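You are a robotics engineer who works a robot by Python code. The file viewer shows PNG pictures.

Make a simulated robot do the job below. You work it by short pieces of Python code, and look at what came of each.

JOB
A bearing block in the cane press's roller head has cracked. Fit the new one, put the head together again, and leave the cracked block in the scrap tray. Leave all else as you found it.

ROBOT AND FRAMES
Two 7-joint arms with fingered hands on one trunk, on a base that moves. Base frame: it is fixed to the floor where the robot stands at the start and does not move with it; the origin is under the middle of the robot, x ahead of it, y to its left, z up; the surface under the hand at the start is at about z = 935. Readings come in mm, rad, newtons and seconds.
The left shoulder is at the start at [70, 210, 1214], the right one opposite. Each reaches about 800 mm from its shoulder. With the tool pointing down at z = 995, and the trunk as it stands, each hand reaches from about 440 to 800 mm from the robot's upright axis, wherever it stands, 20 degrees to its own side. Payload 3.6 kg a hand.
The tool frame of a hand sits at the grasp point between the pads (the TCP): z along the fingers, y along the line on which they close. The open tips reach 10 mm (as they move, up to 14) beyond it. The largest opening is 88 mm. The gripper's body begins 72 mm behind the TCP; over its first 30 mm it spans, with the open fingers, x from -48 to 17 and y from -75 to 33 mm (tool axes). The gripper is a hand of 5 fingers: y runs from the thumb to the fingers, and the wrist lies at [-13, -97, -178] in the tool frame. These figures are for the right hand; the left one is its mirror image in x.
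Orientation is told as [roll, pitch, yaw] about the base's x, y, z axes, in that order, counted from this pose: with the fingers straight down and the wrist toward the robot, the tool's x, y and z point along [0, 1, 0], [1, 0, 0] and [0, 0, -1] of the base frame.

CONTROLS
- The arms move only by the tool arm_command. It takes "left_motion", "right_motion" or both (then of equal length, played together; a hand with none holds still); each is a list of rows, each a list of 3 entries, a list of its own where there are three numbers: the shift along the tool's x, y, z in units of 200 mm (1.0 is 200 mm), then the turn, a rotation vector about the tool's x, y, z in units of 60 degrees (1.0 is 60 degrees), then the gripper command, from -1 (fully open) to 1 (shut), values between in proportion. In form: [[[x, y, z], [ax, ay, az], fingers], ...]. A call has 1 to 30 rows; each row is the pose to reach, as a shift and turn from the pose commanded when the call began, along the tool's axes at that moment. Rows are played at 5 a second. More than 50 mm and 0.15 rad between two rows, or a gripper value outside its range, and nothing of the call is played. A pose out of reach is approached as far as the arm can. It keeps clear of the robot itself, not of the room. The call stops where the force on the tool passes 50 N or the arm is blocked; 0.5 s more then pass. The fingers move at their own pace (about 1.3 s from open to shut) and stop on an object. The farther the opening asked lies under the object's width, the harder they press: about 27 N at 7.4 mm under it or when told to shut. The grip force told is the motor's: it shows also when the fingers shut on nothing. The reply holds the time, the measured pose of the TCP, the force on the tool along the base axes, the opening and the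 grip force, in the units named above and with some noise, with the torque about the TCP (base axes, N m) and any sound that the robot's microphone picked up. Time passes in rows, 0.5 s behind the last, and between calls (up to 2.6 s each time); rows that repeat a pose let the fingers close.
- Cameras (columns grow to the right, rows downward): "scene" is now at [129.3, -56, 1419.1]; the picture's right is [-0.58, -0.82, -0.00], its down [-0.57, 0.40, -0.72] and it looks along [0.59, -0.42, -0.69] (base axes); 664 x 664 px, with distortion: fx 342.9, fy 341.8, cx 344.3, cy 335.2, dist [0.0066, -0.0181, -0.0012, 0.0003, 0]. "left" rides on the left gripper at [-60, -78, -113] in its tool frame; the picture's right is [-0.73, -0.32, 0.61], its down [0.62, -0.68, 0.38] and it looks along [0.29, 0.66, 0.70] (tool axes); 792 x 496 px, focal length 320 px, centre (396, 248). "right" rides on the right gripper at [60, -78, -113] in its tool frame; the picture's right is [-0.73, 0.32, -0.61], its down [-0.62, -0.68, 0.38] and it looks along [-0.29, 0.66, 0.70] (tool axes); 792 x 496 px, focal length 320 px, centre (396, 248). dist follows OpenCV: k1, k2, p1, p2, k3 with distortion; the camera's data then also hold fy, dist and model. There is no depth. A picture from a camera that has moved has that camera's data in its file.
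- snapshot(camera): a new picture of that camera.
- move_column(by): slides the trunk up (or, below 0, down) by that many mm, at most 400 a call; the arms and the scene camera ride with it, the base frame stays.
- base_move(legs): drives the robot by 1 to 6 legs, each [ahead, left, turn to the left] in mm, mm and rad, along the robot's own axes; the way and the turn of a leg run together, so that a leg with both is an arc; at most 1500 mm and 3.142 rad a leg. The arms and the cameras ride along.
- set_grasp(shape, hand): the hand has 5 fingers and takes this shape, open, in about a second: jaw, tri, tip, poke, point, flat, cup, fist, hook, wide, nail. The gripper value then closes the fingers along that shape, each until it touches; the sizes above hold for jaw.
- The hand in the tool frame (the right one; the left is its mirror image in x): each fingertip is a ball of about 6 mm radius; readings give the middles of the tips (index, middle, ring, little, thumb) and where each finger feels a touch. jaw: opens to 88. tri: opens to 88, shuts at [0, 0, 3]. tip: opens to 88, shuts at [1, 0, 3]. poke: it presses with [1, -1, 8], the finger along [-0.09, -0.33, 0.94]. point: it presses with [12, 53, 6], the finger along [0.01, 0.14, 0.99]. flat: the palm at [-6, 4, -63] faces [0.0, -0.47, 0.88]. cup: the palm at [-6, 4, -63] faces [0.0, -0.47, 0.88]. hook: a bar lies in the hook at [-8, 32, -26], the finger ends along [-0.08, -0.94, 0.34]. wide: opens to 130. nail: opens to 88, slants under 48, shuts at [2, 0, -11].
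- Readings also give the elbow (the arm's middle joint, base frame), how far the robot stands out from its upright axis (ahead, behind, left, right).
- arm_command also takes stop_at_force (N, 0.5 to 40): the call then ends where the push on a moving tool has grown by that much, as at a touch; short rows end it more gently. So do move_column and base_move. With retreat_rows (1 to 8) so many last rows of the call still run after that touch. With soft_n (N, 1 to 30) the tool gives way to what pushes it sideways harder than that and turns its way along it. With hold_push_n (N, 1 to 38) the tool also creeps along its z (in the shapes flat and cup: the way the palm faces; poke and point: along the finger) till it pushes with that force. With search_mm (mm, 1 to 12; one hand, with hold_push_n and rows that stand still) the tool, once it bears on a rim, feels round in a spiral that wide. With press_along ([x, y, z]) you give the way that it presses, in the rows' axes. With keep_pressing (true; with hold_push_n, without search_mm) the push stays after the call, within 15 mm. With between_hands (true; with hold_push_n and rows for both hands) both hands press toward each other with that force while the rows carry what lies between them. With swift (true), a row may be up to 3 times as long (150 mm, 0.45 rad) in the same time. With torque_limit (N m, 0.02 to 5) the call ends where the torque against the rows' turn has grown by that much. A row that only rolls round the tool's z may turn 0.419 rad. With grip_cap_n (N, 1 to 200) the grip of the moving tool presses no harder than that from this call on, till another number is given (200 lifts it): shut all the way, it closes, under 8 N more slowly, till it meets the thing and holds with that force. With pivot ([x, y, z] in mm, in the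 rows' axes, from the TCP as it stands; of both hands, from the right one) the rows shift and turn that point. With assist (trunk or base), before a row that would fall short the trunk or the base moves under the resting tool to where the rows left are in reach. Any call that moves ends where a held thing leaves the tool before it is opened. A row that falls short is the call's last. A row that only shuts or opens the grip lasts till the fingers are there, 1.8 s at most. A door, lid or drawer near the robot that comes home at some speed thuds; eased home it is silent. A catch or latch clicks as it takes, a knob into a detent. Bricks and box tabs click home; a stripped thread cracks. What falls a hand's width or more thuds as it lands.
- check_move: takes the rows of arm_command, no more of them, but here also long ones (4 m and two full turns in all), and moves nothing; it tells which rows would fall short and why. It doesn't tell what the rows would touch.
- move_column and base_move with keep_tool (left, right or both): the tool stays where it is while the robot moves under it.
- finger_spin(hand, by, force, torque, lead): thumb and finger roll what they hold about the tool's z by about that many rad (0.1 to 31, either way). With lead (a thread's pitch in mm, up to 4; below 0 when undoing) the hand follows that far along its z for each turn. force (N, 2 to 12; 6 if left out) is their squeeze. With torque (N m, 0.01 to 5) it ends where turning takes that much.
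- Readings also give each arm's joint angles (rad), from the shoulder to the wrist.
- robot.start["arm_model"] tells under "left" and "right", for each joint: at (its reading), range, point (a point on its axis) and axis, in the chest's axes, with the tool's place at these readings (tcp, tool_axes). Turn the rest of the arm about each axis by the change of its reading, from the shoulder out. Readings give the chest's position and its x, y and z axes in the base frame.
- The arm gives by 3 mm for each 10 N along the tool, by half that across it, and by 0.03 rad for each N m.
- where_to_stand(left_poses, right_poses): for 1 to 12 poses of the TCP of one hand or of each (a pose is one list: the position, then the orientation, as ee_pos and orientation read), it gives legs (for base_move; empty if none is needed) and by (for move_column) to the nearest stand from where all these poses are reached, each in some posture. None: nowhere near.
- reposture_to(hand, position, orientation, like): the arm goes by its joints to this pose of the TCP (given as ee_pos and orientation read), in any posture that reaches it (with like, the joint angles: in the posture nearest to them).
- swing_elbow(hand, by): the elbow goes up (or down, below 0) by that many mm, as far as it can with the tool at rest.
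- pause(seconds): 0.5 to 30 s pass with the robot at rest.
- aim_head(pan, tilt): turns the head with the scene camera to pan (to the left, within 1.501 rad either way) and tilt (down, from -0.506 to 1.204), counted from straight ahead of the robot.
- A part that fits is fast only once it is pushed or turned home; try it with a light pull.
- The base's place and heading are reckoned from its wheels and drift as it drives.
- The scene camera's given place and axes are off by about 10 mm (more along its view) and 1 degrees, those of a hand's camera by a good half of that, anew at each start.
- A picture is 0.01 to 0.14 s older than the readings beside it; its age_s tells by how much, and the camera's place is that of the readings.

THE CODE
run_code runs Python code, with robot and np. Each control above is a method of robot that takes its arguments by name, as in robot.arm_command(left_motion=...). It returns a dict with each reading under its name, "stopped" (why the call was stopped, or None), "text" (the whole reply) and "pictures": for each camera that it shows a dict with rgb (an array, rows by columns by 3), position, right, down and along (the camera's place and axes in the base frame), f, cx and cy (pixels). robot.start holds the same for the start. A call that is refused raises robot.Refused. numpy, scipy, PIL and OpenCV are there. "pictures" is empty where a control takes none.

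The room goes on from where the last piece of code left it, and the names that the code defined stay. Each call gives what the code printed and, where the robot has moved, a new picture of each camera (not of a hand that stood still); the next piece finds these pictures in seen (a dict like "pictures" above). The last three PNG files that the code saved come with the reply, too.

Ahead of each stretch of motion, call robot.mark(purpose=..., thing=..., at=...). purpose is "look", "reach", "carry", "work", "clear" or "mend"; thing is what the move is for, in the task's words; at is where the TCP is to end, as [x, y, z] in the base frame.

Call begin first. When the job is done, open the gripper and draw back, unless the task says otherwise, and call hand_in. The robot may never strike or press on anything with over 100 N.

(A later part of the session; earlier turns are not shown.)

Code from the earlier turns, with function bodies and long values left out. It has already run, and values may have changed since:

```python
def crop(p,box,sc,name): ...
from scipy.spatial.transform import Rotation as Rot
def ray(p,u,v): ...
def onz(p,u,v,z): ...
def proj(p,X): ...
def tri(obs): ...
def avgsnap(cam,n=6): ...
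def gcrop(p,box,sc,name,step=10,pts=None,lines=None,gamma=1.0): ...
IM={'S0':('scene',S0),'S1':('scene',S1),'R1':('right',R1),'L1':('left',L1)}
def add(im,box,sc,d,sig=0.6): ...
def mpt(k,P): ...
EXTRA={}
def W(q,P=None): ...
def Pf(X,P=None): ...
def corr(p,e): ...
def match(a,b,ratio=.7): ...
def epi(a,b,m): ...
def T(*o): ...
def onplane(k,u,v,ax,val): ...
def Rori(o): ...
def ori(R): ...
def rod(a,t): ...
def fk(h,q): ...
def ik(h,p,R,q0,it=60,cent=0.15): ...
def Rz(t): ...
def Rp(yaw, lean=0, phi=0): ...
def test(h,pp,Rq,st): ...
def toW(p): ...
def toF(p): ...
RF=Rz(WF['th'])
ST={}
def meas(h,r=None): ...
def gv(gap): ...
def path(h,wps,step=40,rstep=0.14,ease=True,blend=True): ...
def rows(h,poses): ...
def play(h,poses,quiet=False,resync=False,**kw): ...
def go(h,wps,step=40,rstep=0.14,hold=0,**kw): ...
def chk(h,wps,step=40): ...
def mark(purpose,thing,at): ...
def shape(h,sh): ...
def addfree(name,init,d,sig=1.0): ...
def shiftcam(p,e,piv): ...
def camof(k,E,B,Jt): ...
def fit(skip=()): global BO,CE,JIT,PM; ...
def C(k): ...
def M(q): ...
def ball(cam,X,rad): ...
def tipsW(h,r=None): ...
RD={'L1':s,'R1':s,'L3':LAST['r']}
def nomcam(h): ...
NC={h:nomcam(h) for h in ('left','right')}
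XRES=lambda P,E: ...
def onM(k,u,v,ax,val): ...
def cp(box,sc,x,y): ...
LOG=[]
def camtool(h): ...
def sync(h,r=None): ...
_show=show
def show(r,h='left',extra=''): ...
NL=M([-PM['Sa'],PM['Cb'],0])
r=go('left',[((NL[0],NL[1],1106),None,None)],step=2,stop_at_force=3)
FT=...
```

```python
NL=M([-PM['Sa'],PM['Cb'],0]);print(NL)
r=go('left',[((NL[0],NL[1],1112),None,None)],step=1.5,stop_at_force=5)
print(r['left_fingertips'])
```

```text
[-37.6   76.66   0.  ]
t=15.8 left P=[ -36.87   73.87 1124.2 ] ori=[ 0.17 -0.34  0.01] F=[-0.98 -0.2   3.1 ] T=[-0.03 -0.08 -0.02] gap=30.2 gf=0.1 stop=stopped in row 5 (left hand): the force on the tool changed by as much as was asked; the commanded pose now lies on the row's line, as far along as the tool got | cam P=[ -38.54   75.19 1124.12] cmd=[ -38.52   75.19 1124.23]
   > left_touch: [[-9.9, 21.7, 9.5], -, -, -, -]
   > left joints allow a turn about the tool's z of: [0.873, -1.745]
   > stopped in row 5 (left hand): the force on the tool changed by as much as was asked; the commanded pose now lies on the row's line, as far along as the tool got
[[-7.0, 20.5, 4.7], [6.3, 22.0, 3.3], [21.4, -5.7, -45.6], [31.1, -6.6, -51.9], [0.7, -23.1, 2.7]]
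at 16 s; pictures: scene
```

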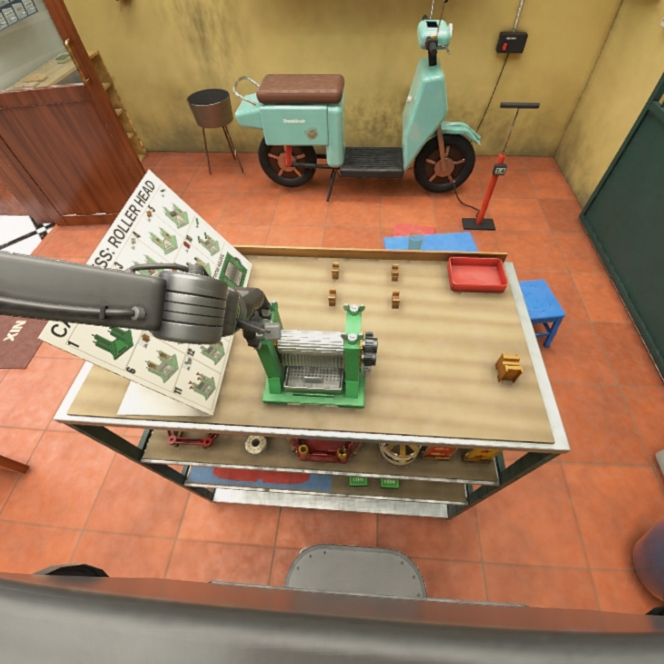

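```python
XRES0=XRES
XRES=lambda P,E:np.r_[XRES0(P,E),(P['Hc']-1114.7)/.5]
import io,contextlib
fit()
NL=M([-PM['Sa'],PM['Cb'],0]);print(NL)
mark('work','wing nut, near left',[NL[0],NL[1],1125.3])
r=play('left',[(np.array([NL[0],NL[1],1125.3]),Rp(0),20)]+[(np.array([NL[0],NL[1],1125.3]),Rp(0),0)]*3)
print(r['left_fingertips'])
IM['L5']=('left',avgsnap('left',2));RD['L5']=r
gcrop(IM['L5'][1],(330,240,490,390),7,'a.png',lines=[ball(C('L5'),X,6) for X in tipsW('left')],gamma=.8)
```

```text
X=511.5(0.9) Y=-179.8(0.7) th=-0.307(0.00) Zb=960.2(0.8) Ba=73.4(0.3) Bb=98.2(0.3) Cb=74.9(0.2) Ct=12.8(0.1) Ca=44.5(0.1) Hc=1114.5(0.5) Sa=29.9(0.1) Hs=1128.3(0.5) Ga=41.6(0.2) Gz=994.7(0.7) Ga2=58.7(0.3) Gt=11.5(0.1)
centre in work frame [-9.14  0.68  0.  ] -0.17482630920983117 base shift [1.38 1.31 0.  ]
scene [-5.59 -0.72  7.2 ] [-0.39 -1.36  0.01] sd [1.58 1.36 1.45] [0.15 0.16 0.13]
left [-0.92 -2.63  3.38] [-0.26  0.14 -0.01] sd [0.55 0.55 0.85] [0.13 0.11 0.14]
right [ -7.97   4.17 -15.31] [-0.9  -0.47 -0.05] sd [1.03 1.   1.51] [0.2  0.16 0.15]
rms 0.9065842527522631
   ('L4', 'b_nl') [-2.07  0.6 ]
   ('R1', 'cL_fr') [-2.55  0.65]
   ('S1', 'sNR') [ 0.18 -1.82]
   ('S1', 'b_nl') [1.78 0.34]
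   rLn [190.86 -15.07 957.37]
   rLf [281.75 -15.4  958.55]
   rRn [ 191.32 -166.11  958.4 ]
   rRf [ 281.74 -166.1   957.36]
[-38.8   75.71   0.  ]
t=18.4 left P=[ -40.25   77.95 1126.4 ] ori=[-0.11 -0.23 -0.45] F=[-0.17  6.23  1.2 ] T=[0.06 0.02 0.04] gap=3.9 gf=22.7 stop=None | cam P=[ -39.26   77.91 1126.34] cmd=[ -38.8    75.71 1125.3 ]
   > left_mean force: [0.17, 0.38, 1.01]
   > left_touch: [[-9.4, 5.3, 4.1], [4.9, 3.2, 7.0], -, -, [0.4, -7.5, 3.1]]
   > right_mean force: [-0.14, -0.34, -0.03]
   > left joints allow a turn about the tool's z of: [0.873, -1.92]
[[-10.4, 7.8, 3.0], [7.3, 6.2, 2.1], [20.9, -6.0, -49.9], [31.0, -7.7, -55.2], [-0.4, -10.1, 2.2]]
at 18 s; pictures: scene, left, a.png
```

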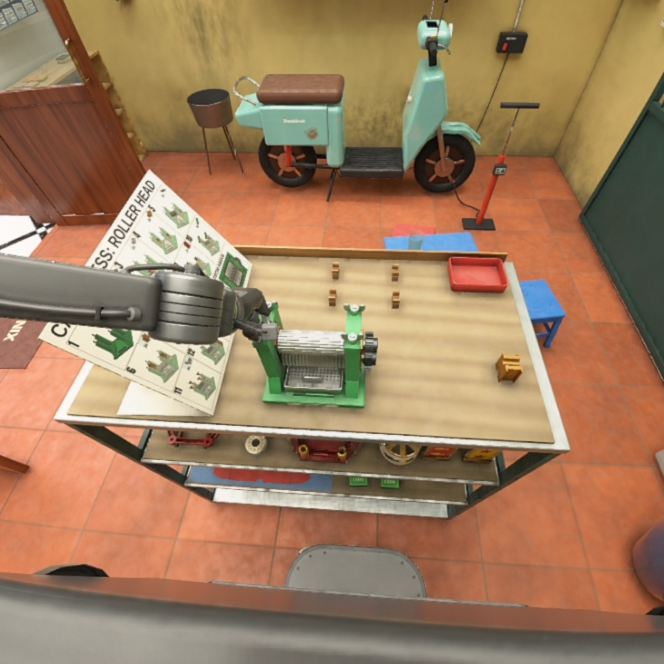

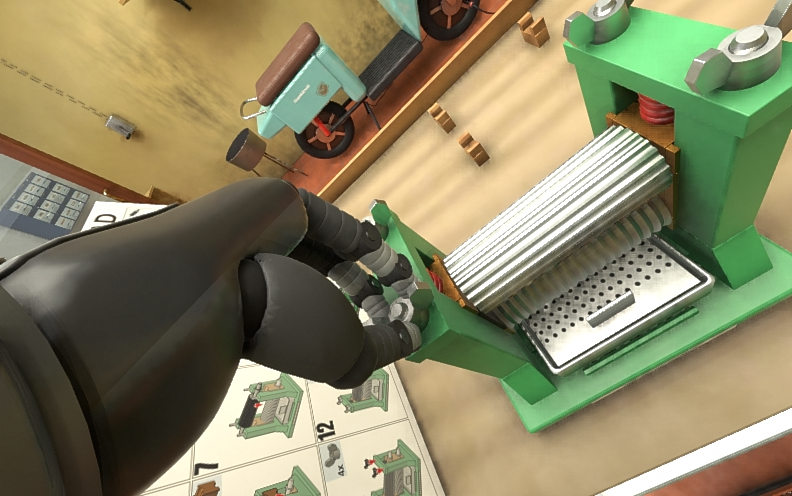

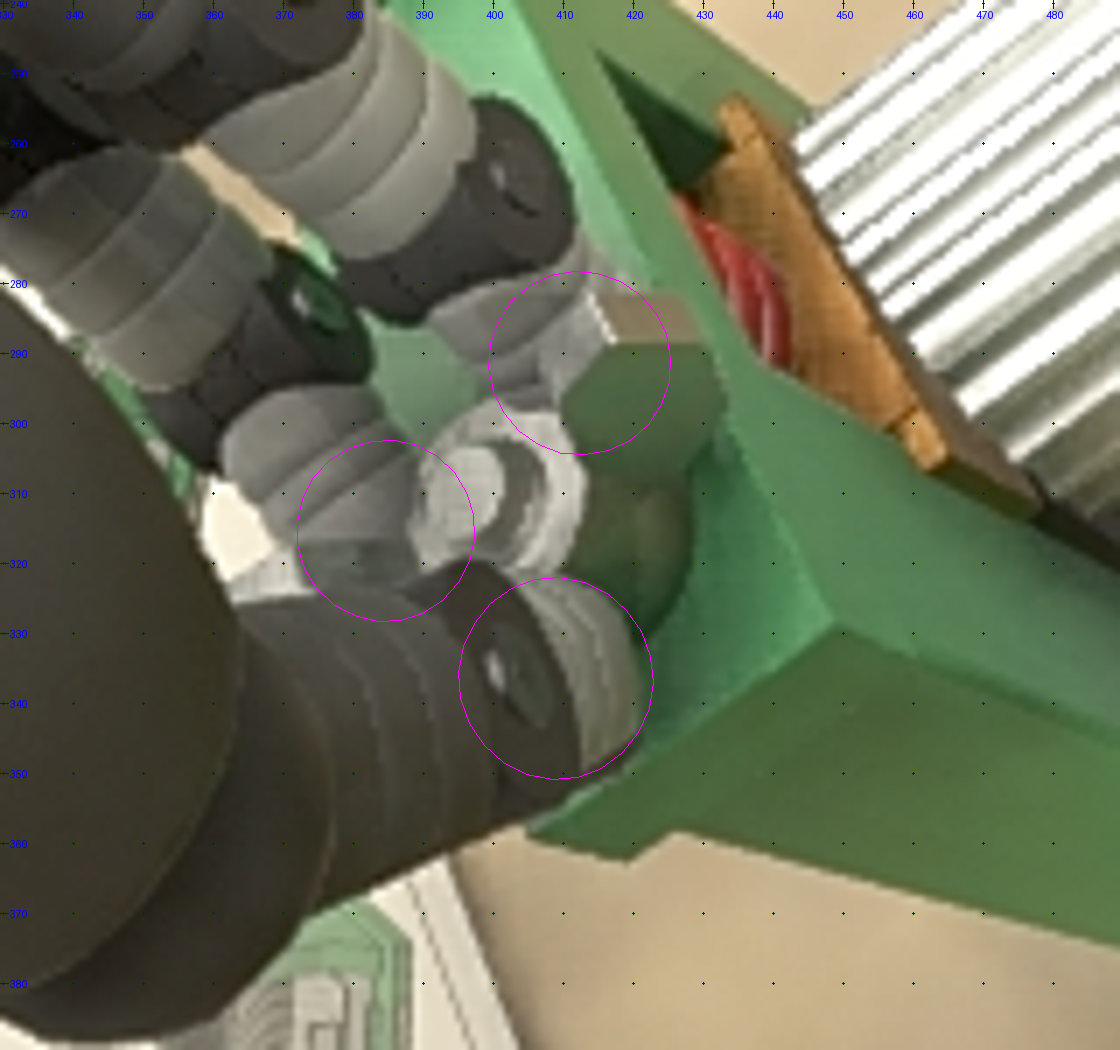

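```python
p=ST['left']['p']
for ys in ([15,30,45,60,75,90,105,120],[-20,-40,-60,-80,-100,-120,-135,-150]):
    print(robot.check_move(left_motion=rows('left',[(p,Rp(y),0) for y in ys]))['text'])
```

```text
left hand would fall short: row 8 (row 8: joint 3, 7 at its end (1 is at the shoulder); short by 3.0 mm and 0.14 rad; another posture of the arm reaches the last pose; with assist the robot looks for a place from which the rows are in reach)
left fingertips at the last pose, as now bent (base frame): [[515.0, -91.0, 1122.0], [498.0, -96.0, 1123.0], [486.0, -110.0, 1175.0], [478.0, -113.0, 1180.0], [508.0, -110.0, 1123.0]]
every row is in reach
left fingertips at the last pose, as now bent (base frame): [[496.0, -91.0, 1122.0], [501.0, -108.0, 1123.0], [516.0, -119.0, 1175.0], [519.0, -128.0, 1180.0], [515.0, -98.0, 1123.0]]
at 18 s; pictures: scene
```

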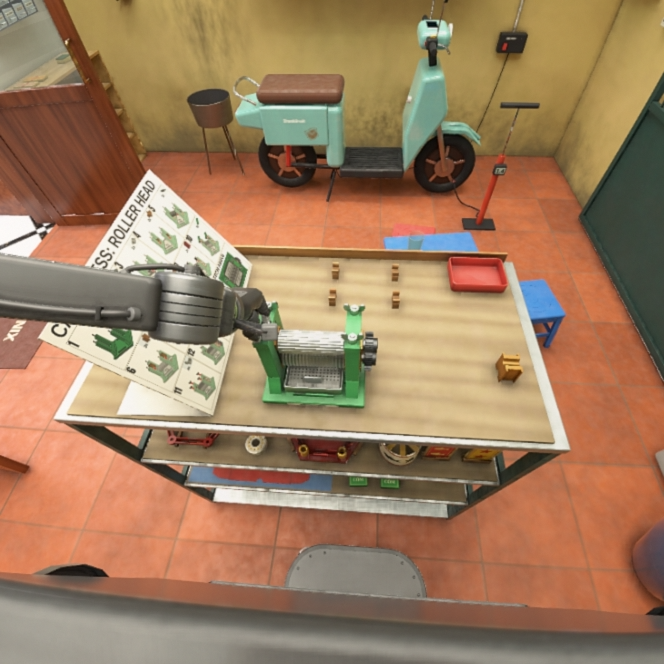

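```python
r=go('left',[(p+[0,0,.4],Rp(25),0)],rstep=0.1,torque_limit=1.2)
if not r['stopped']: r=go('left',[(p+[0,0,.8],Rp(75),0)],rstep=0.14,torque_limit=1.2,hold=1)
print(r['left_fingertips'],r['left_joint angles'])
IM['L6']=('left',avgsnap('left',2));RD['L6']=r
gcrop(IM['L6'][1],(330,240,490,390),7,'a.png',lines=[ball(C('L6'),X,6) for X in tipsW('left')],gamma=.8)
```

```text
t=20.1 left P=[ -37.13   77.04 1124.8 ] ori=[-0.52  0.17 24.47] F=[3.28 3.23 0.1 ] T=[-0.01 -0.07 -0.01] gap=2.8 gf=26.8 stop=None | cam P=[ -37.5    79.04 1125.11] cmd=[ -38.8    75.71 1125.7 ]
   > left_touch: [[-6.2, 3.7, 2.8], [8.6, 2.0, 2.5], -, -, [5.6, -4.1, 0.3]]
   > left joints allow a turn about the tool's z of: [1.222, -1.396]
t=22.4 left P=[ -39.59   77.53 1125.  ] ori=[ 0.06  0.   74.55] F=[-6.16  5.61  0.3 ] T=[-0.   -0.02 -0.02] gap=3.0 gf=27.1 stop=None | cam P=[ -42.03   78.23 1125.27] cmd=[ -38.8    75.71 1126.1 ]
   > left_touch: [[-5.9, 3.5, 3.6], [9.1, 0.9, 2.3], -, -, [5.3, -5.5, 0.1]]
   > left joints allow a turn about the tool's z of: [1.92, -0.524]
[[-7.8, 5.2, 2.8], [8.1, 3.5, 2.5], [21.0, -3.8, -54.7], [31.3, -4.8, -59.0], [5.9, -5.2, 0.7]] [2.009, 0.34, -2.402, 1.988, 1.489, -1.417, 2.815]
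at 22 s; pictures: scene, left, a.png
```

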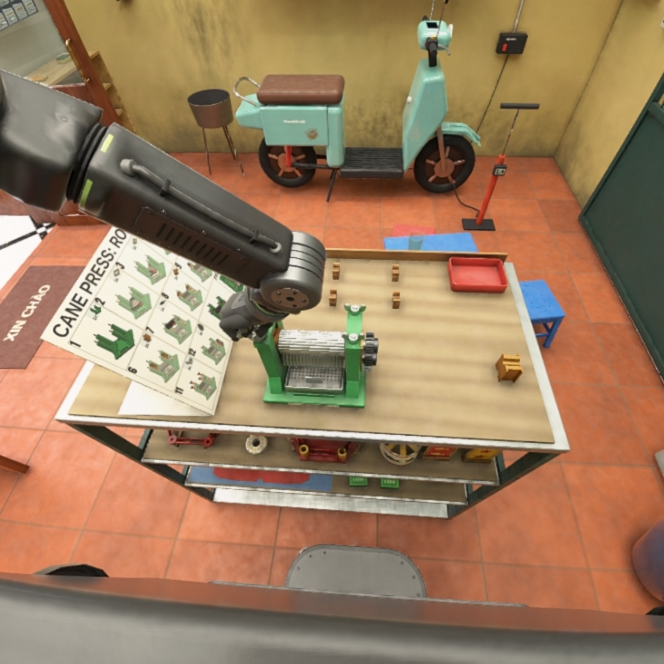

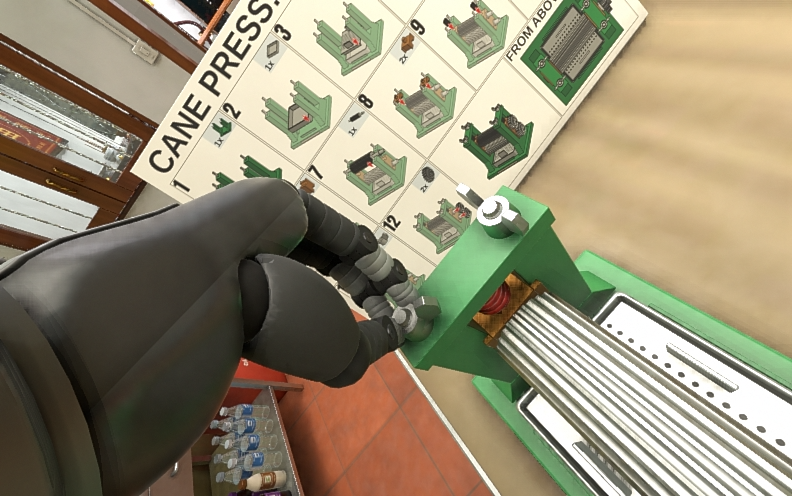

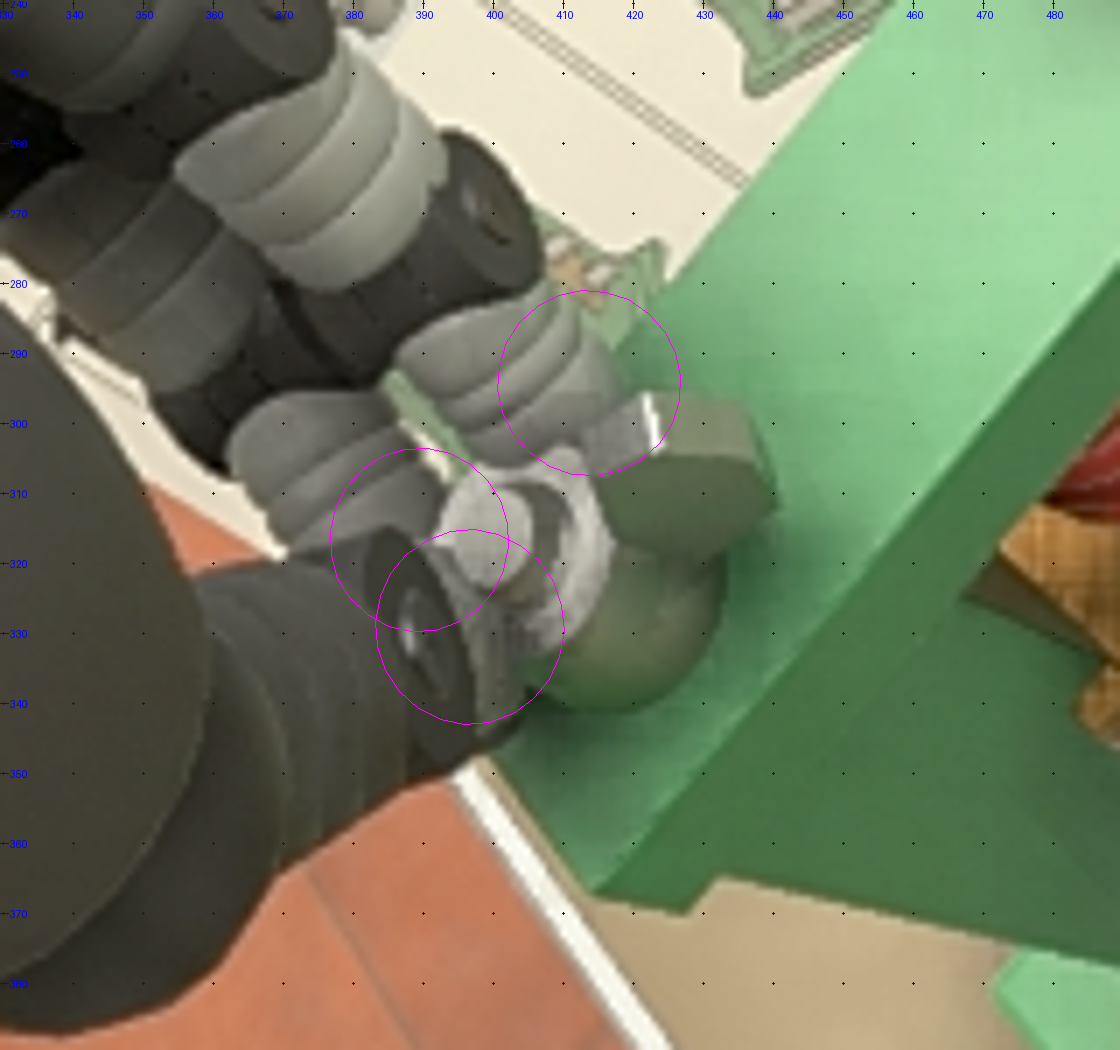

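```python
gcrop(IM['L6'][1],(400,170,640,420),4.5,'a.png')
gcrop(IM['L6'][1],(130,0,650,220),2.5,'b.png',step=0)
```

```text
at 22 s; pictures: a.png, b.png
```

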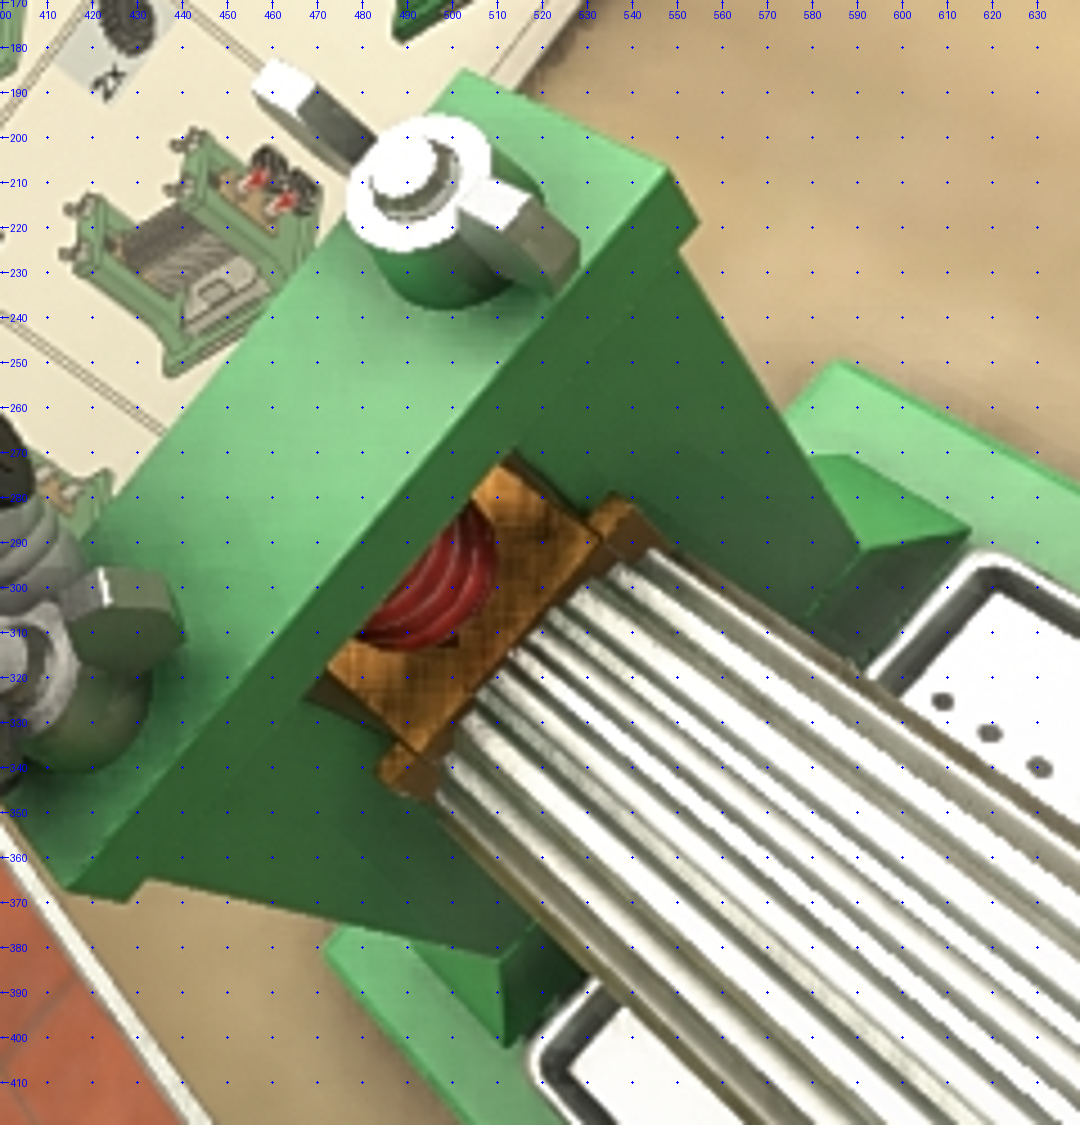

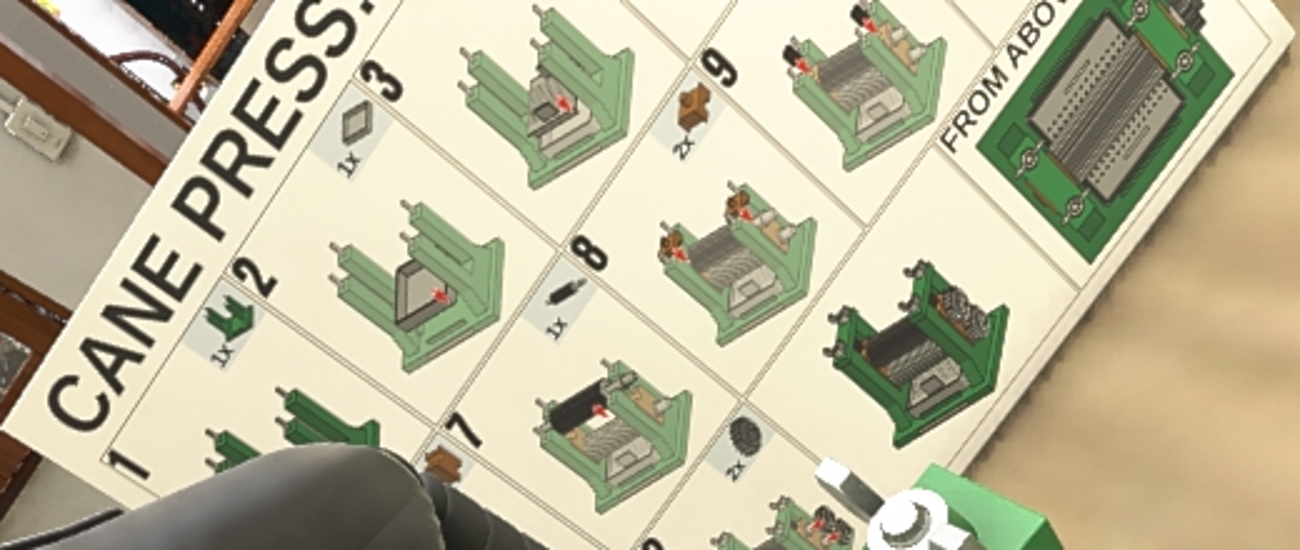

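```python
EXTRA['gLf_tr']=lambda P:[P['Ga'],P['Cb']-P['Gt'],P['Gz']]
EXTRA['gLf_br']=lambda P:[P['Ga2'],P['Cb']-P['Gt'],P['Zb']]
EXTRA['gLf_bl']=lambda P:[P['Ga2'],P['Cb']+P['Gt'],P['Zb']]
add('L6',(400,170),4.5,dict(sFL=(402,168),cL_fl=(463,68),cL_fr=(667,170),cL_nr=(62,888),b_fl=(840,362),gLf_tr=(862,550),gLf_br=(972,531),gLf_bl=(845,455),gL_tr=(497,958),gL_br=(507,1050)),0.4)
add('L6',(400,170),4.5,dict(b_nl=(328,955)),0.8)
JS=np.array([1,1,.7,.002,.002,.002])
fit()
NL=M([-PM['Sa'],PM['Cb'],0]);print(NL)
def wingang(k,u,v,c,z):
    X=onM(k,u,v,2,z)-np.array([c[0],c[1],z]);return np.degrees(np.arctan2(X[1],X[0])),np.linalg.norm(X[:2])
print('FL',wingang('L6',*cp((400,170),4.5,284,85),(PM['Sa'],PM['Cb']),PM['Hc']+18.5),wingang('L6',*cp((400,170),4.5,495,205),(PM['Sa'],PM['Cb']),PM['Hc']+18.5))
print('NL',wingang('L6',*cp((400,170),4.5,103,588),(-PM['Sa'],PM['Cb']),PM['Hc']+19.5))
```

```text
X=510.7(0.8) Y=-180.6(0.7) th=-0.307(0.00) Zb=960.5(0.8) Ba=73.4(0.3) Bb=97.9(0.3) Cb=74.9(0.2) Ct=12.8(0.1) Ca=44.5(0.1) Hc=1114.5(0.5) Sa=29.9(0.1) Hs=1128.4(0.5) Ga=41.8(0.2) Gz=995.2(0.7) Ga2=59.0(0.2) Gt=11.5(0.1)
centre in work frame [-9.71 -0.29  0.  ] -0.1626978100912872 base shift [ 0.55  1.24 -0.  ]
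scene [-4.84 -0.87  7.5 ] [-0.41 -1.38 -0.01] sd [1.68 1.43 1.6 ] [0.15 0.17 0.14]
left [-0.86 -3.04  2.97] [-0.32  0.17 -0.04] sd [0.49 0.53 0.76] [0.12 0.1  0.14]
right [ -7.68   4.34 -14.58] [-0.89 -0.53 -0.08] sd [1.03 1.02 1.6 ] [0.2  0.15 0.16]
rms 0.9052860109739839
   ('R1', 'cL_fr') [-2.41  0.67]
   ('S1', 'sNR') [ 0.2  -1.86]
   ('S1', 'b_nl') [1.92 0.39]
   rLn [189.82 -15.99 957.79]
   rLf [280.55 -16.29 958.94]
   rRn [ 190.38 -166.74  958.76]
   rRf [ 280.62 -166.68  957.68]
[-39.37  74.68   0.  ]
FL (np.float64(88.93812897618025), np.float64(13.870722913765173)) (np.float64(-89.45599433836531), np.float64(13.274902288006702))
NL (np.float64(-30.567117047674557), np.float64(15.424255481168714))
at 22 s; pictures: none, as the robot has not moved
```

```python
def yawof(R): return np.degrees(ori(R)[2])
def twist(p,y0,y1,g,dz=0,rs=22):
    n=int(np.ceil(abs(y1-y0)/rs))+1; w=np.ones(n);w[0]=w[-1]=.5;ts=np.cumsum(w)/w.sum()
    return [(np.array(p,float)+[0,0,dz*t],Rp(y0+(y1-y0)*t),g) for t in ts]
p=np.array([-39.2,74.5,1126.3])
def relrows(h,poses):
    return poses
ps=[(p,Rp(75),46)]
r=play('left',ps,quiet=True)
r=play('left',twist(p,75,-15,46),quiet=True)
r=play('left',twist(p,-15,-121,46))
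IM['L7']=('left',avgsnap('left',2));RD['L7']=r
gcrop(IM['L7'][1],(330,240,490,390),7,'a.png',lines=[ball(C('L7'),X,6) for X in tipsW('left')],gamma=.8)
```

```text
t=27.5 left P=[ -39.07   73.18 1126.2 ] ori=[   0.     -0.34 -121.35] F=[-0.6  -0.08  0.1 ] T=[-0.03  0.01 -0.02] gap=46.3 gf=0.2 stop=None | cam P=[ -38.25   73.86 1126.05] cmd=[ -39.2   74.5 1126.3]
   > left joints allow a turn about the tool's z of: [1.047, -1.047]
at 28 s; pictures: scene, left, a.png
```

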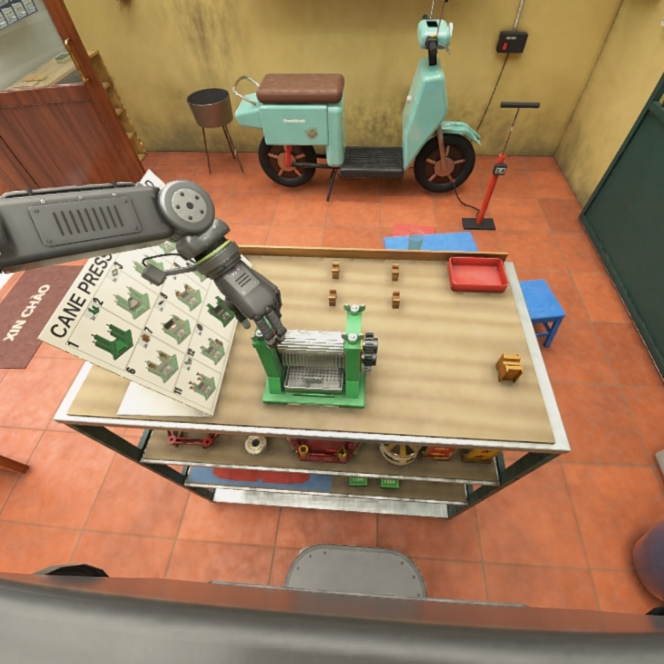

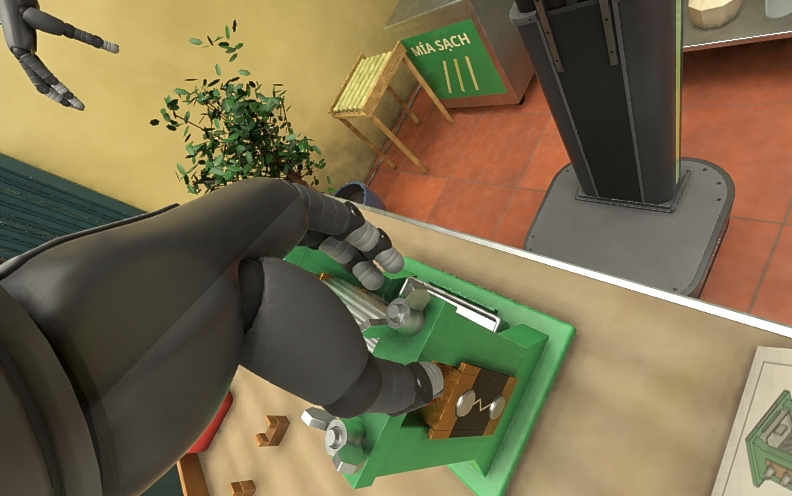

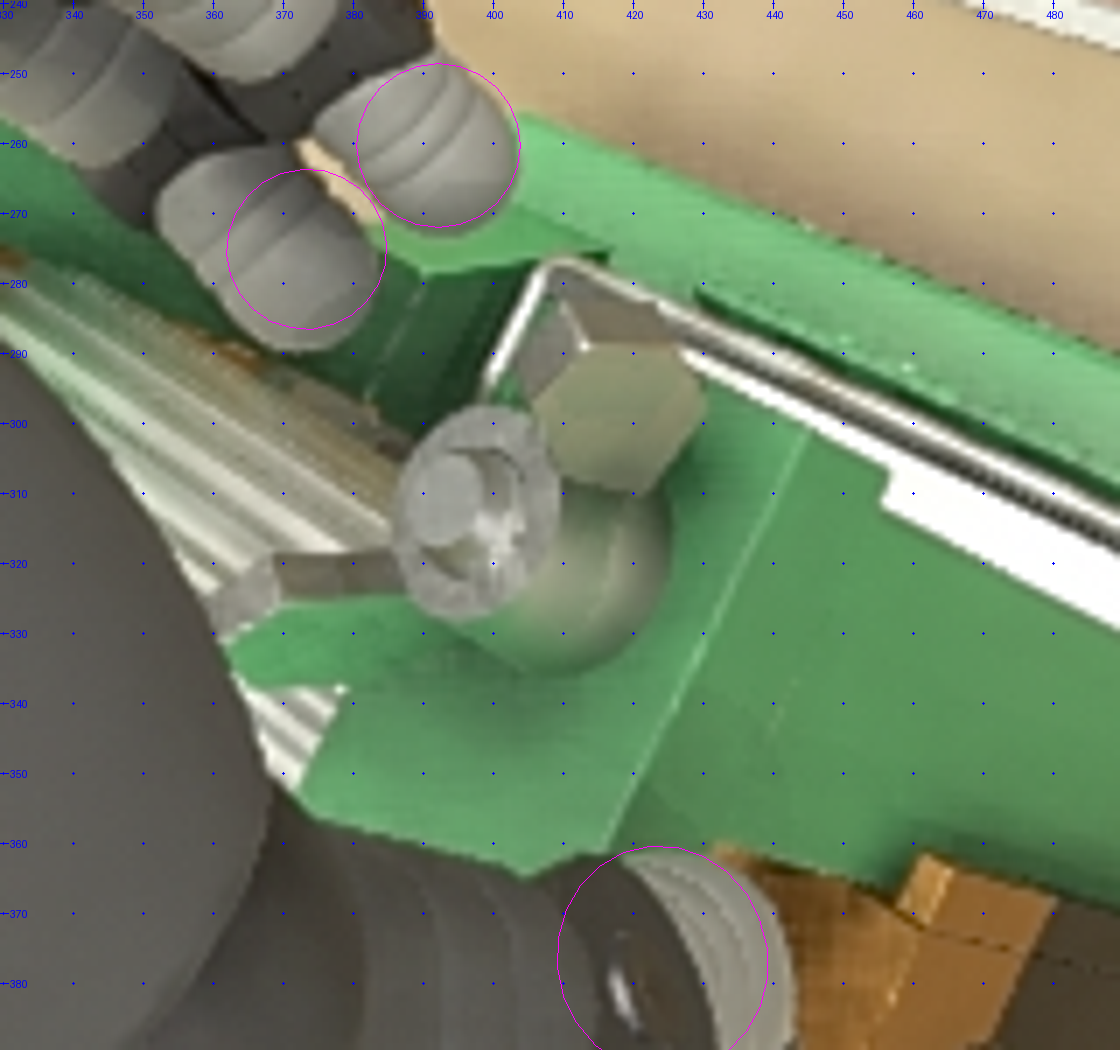

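```python
gcrop(IM['L7'][1],(290,280,590,496),4,'b.png')
r=play('left',[(p,Rp(-121),0)],grip_cap_n=10)
print(r['left_fingertips'])
r=play('left',twist(p,-121,-31,0,dz=.4),quiet=True,torque_limit=0.8)
if not r['stopped']: r=play('left',twist(p+[0,0,.4],-31,59,0,dz=.4),torque_limit=0.8)
print(r['left_fingertips'])
IM['L8']=('left',avgsnap('left',2));RD['L8']=r
gcrop(IM['L8'][1],(330,240,490,390),7,'a.png',lines=[ball(C('L8'),X,6) for X in tipsW('left')],gamma=.8)
```

```text
t=29.7 left P=[ -38.78   73.27 1126.5 ] ori=[   0.06   -0.46 -121.35] F=[ 0.29 -1.27  0.3 ] T=[-0.03 -0.01  0.  ] gap=7.8 gf=7.4 stop=None | cam P=[ -38.31   73.39 1125.97] cmd=[ -39.2   74.5 1126.3]
   > left_mean force: [-0.42, -0.23, 0.14]
   > left_touch: [[-5.3, 5.7, 3.7], [4.9, 6.5, 6.1], -, -, [-1.0, -7.1, 3.0]]
   > right_mean force: [0.18, -0.01, -0.13]
   > left joints allow a turn about the tool's z of: [1.047, -1.047]
[[-7.7, 8.7, 2.7], [8.2, 8.4, 4.2], [21.5, -4.8, -50.0], [30.3, -6.7, -55.5], [-0.7, -10.5, 2.6]]
t=33.5 left P=[ -40.49   73.37 1126.4 ] ori=[-0.11  0.11 58.73] F=[-3.61  1.8  -0.3 ] T=[-0.01 -0.   -0.01] gap=7.3 gf=10.1 stop=None | cam P=[ -39.53   75.41 1127.02] cmd=[ -39.2   74.5 1127.1]
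   > left_touch: [[-4.9, 6.0, 3.6], [5.0, 5.6, 8.4], -, -, [-0.4, -7.6, 2.8]]
   > left joints allow a turn about the tool's z of: [1.745, -0.873]
[[-7.9, 8.2, 3.8], [7.1, 8.6, 4.2], [21.4, -3.8, -55.1], [30.5, -4.8, -59.4], [-1.1, -10.5, 2.1]]
at 34 s; pictures: scene, left, b.png, a.png
```

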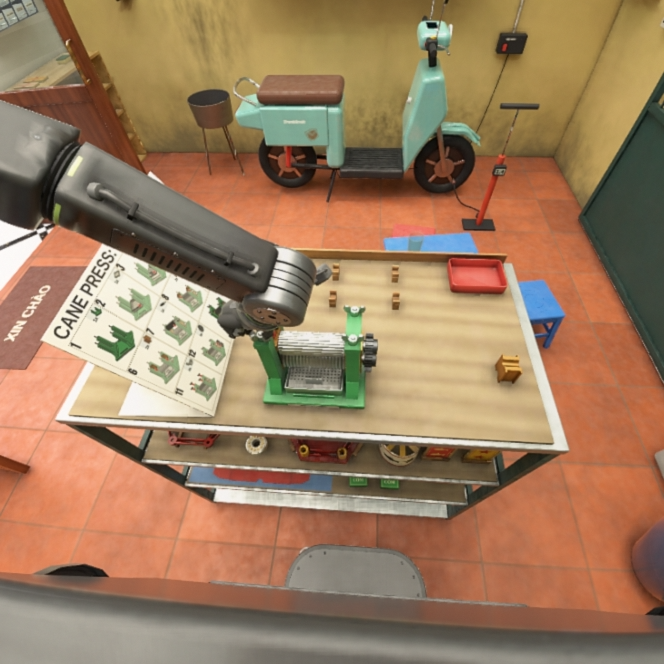

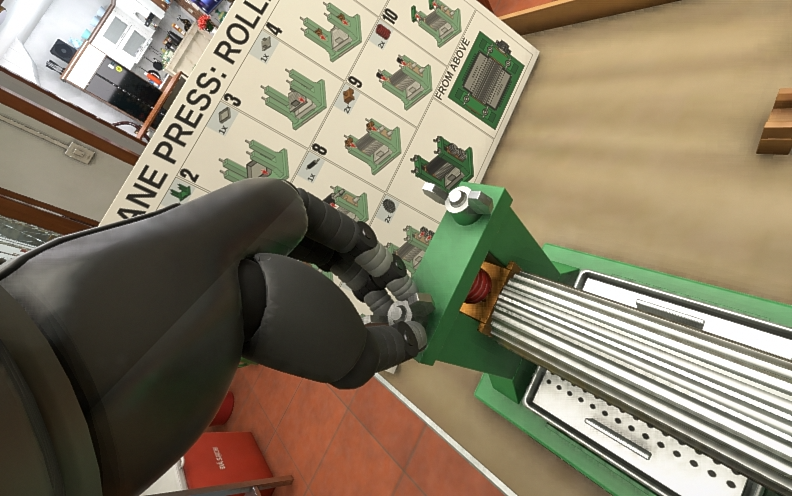

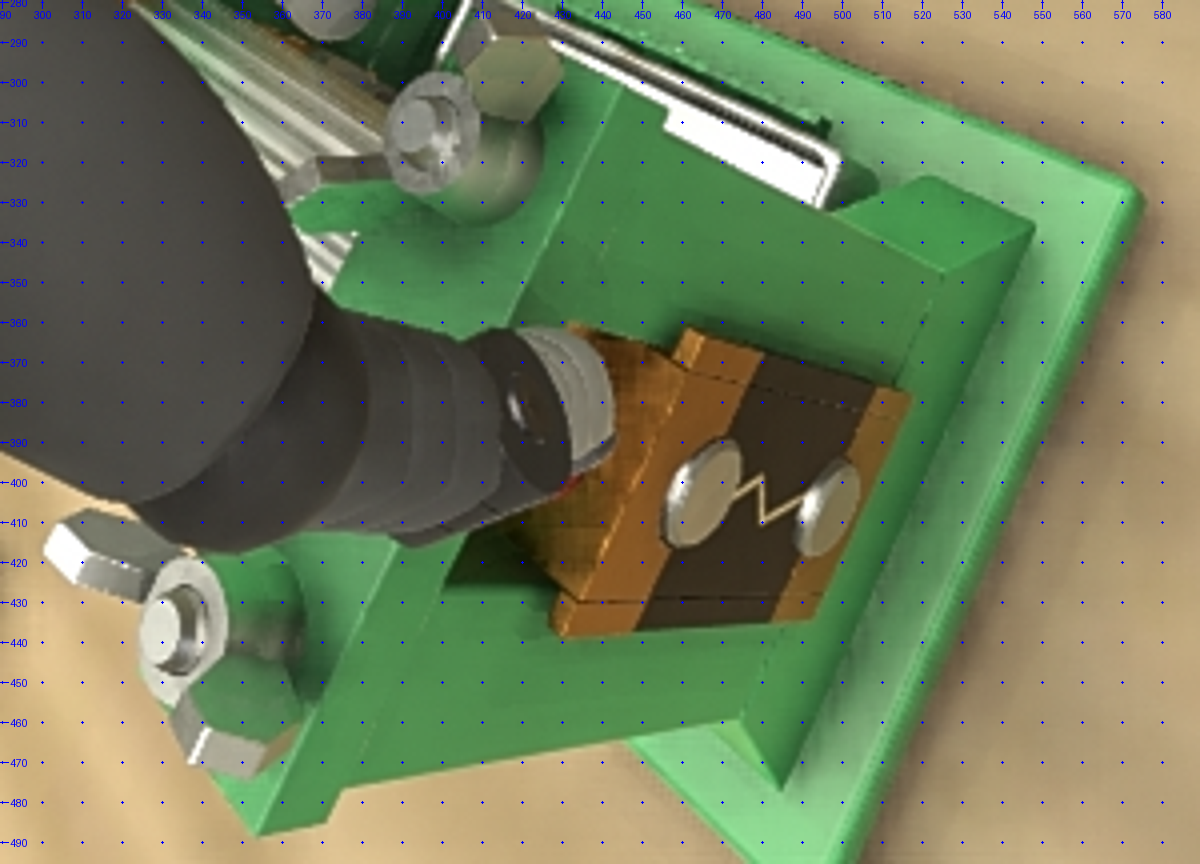

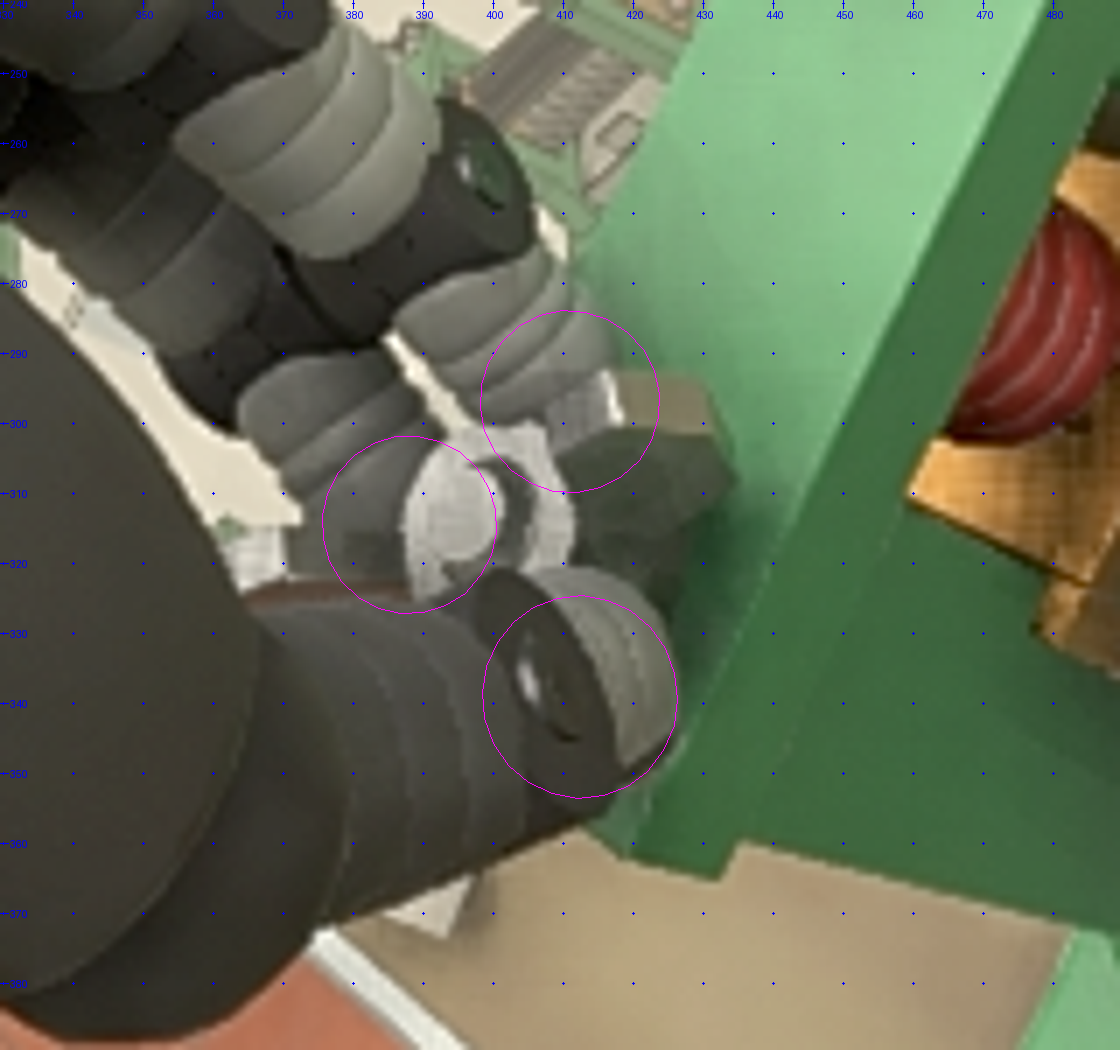

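```python
add('L7',(290,280),4,dict(sFL=(157,630),sNL=(408,124),cL_fl=(258,836),cL_nl=(622,86),gL_tl=(943,273),gL_bl=(1035,228),gL_br=(930,175),gLf_bl=(781,790),b_nl=(1130,193)),0.4)
p1=ST['left']['p'].copy()
r=go('left',[(p1+[0,0,5],None,None)],step=1.2,stop_at_force=5,hold=1)
print(r['left_fingertips'])
IM['L9']=('left',avgsnap('left',2));RD['L9']=r
gcrop(IM['L9'][1],(330,240,490,390),7,'a.png',gamma=.8)
```

```text
t=35.2 left P=[ -39.68   74.46 1128.  ] ori=[-0.11  0.   58.73] F=[-0.22  2.03  1.4 ] T=[ 0.    0.   -0.02] gap=7.2 gf=10.4 stop=stopped in row 6 (left hand): the force on the tool changed by as much as was asked; the commanded pose now lies on the row's line, as far along as the tool got | cam P=[ -40.75   74.3  1128.31] cmd=[ -40.75   74.3  1128.31]
   > left_touch: [[-5.0, 5.8, 4.1], [4.9, 4.4, 7.2], -, -, [-1.7, -7.3, 2.4]]
   > left joints allow a turn about the tool's z of: [1.745, -0.873]
   > stopped in row 6 (left hand): the force on the tool changed by as much as was asked; the commanded pose now lies on the row's line, as far along as the tool got
[[-7.9, 8.2, 3.8], [8.0, 8.0, 2.8], [21.4, -3.8, -55.1], [30.5, -4.8, -59.4], [-2.0, -11.0, 2.2]]
at 35 s; pictures: scene, a.png
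```

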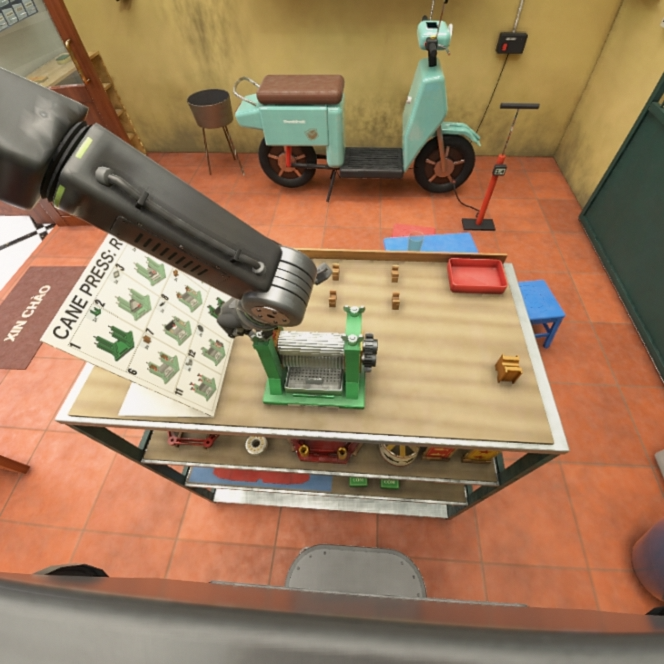

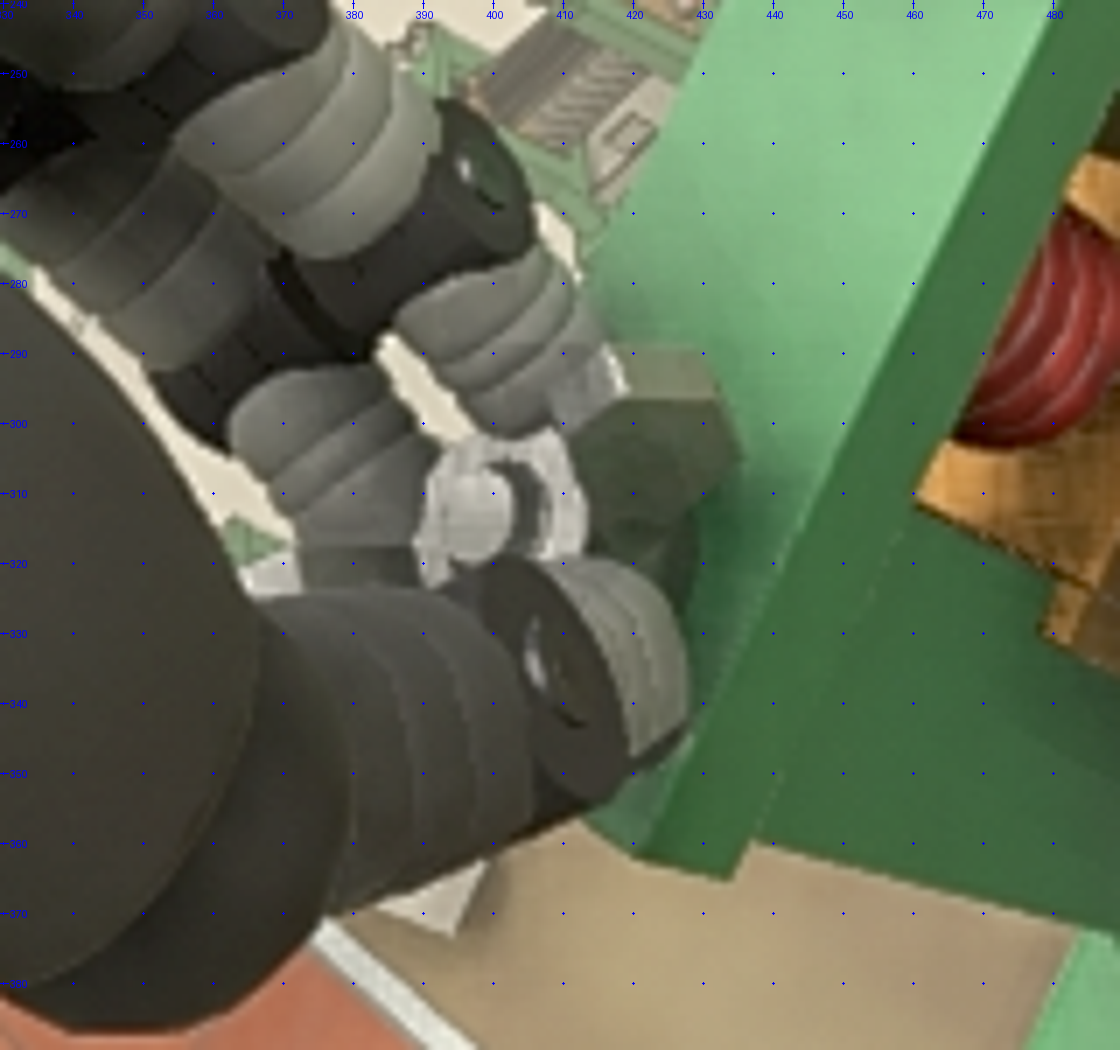

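```python
r=go('left',[(np.array([-39.3,74.5,1133]),Rp(59),None)],step=1.5,stop_at_force=12,hold=3)
print(r['left_fingertips'])
IM['L9']=('left',avgsnap('left',2));RD['L9']=r
gcrop(IM['L9'][1],(330,240,490,390),7,'a.png',gamma=.8)
```

```text
t=37.2 left P=[ -38.33   73.52 1134.  ] ori=[-0.06  0.23 58.79] F=[-2.32  1.05  2.2 ] T=[-0.01  0.02  0.03] gap=5.0 gf=9.9 stop=None | cam P=[ -38.77   74.06 1133.83] cmd=[ -39.3   74.5 1133. ]
   > left_mean force: [-2.6, 1.33, -1.14]
   > left_touch: [[-6.2, 1.1, 4.5], [3.9, 5.0, 9.1], -, -, [1.3, -7.5, 7.8]]
   > right_mean force: [-0.08, 0.06, 0.01]
   > left joints allow a turn about the tool's z of: [1.745, -0.873]
[[-6.4, 4.5, 1.7], [7.9, 6.7, 3.5], [21.4, -3.8, -55.1], [30.5, -4.8, -59.4], [-1.2, -7.7, 0.1]]
at 37 s; pictures: scene, left, a.png
```

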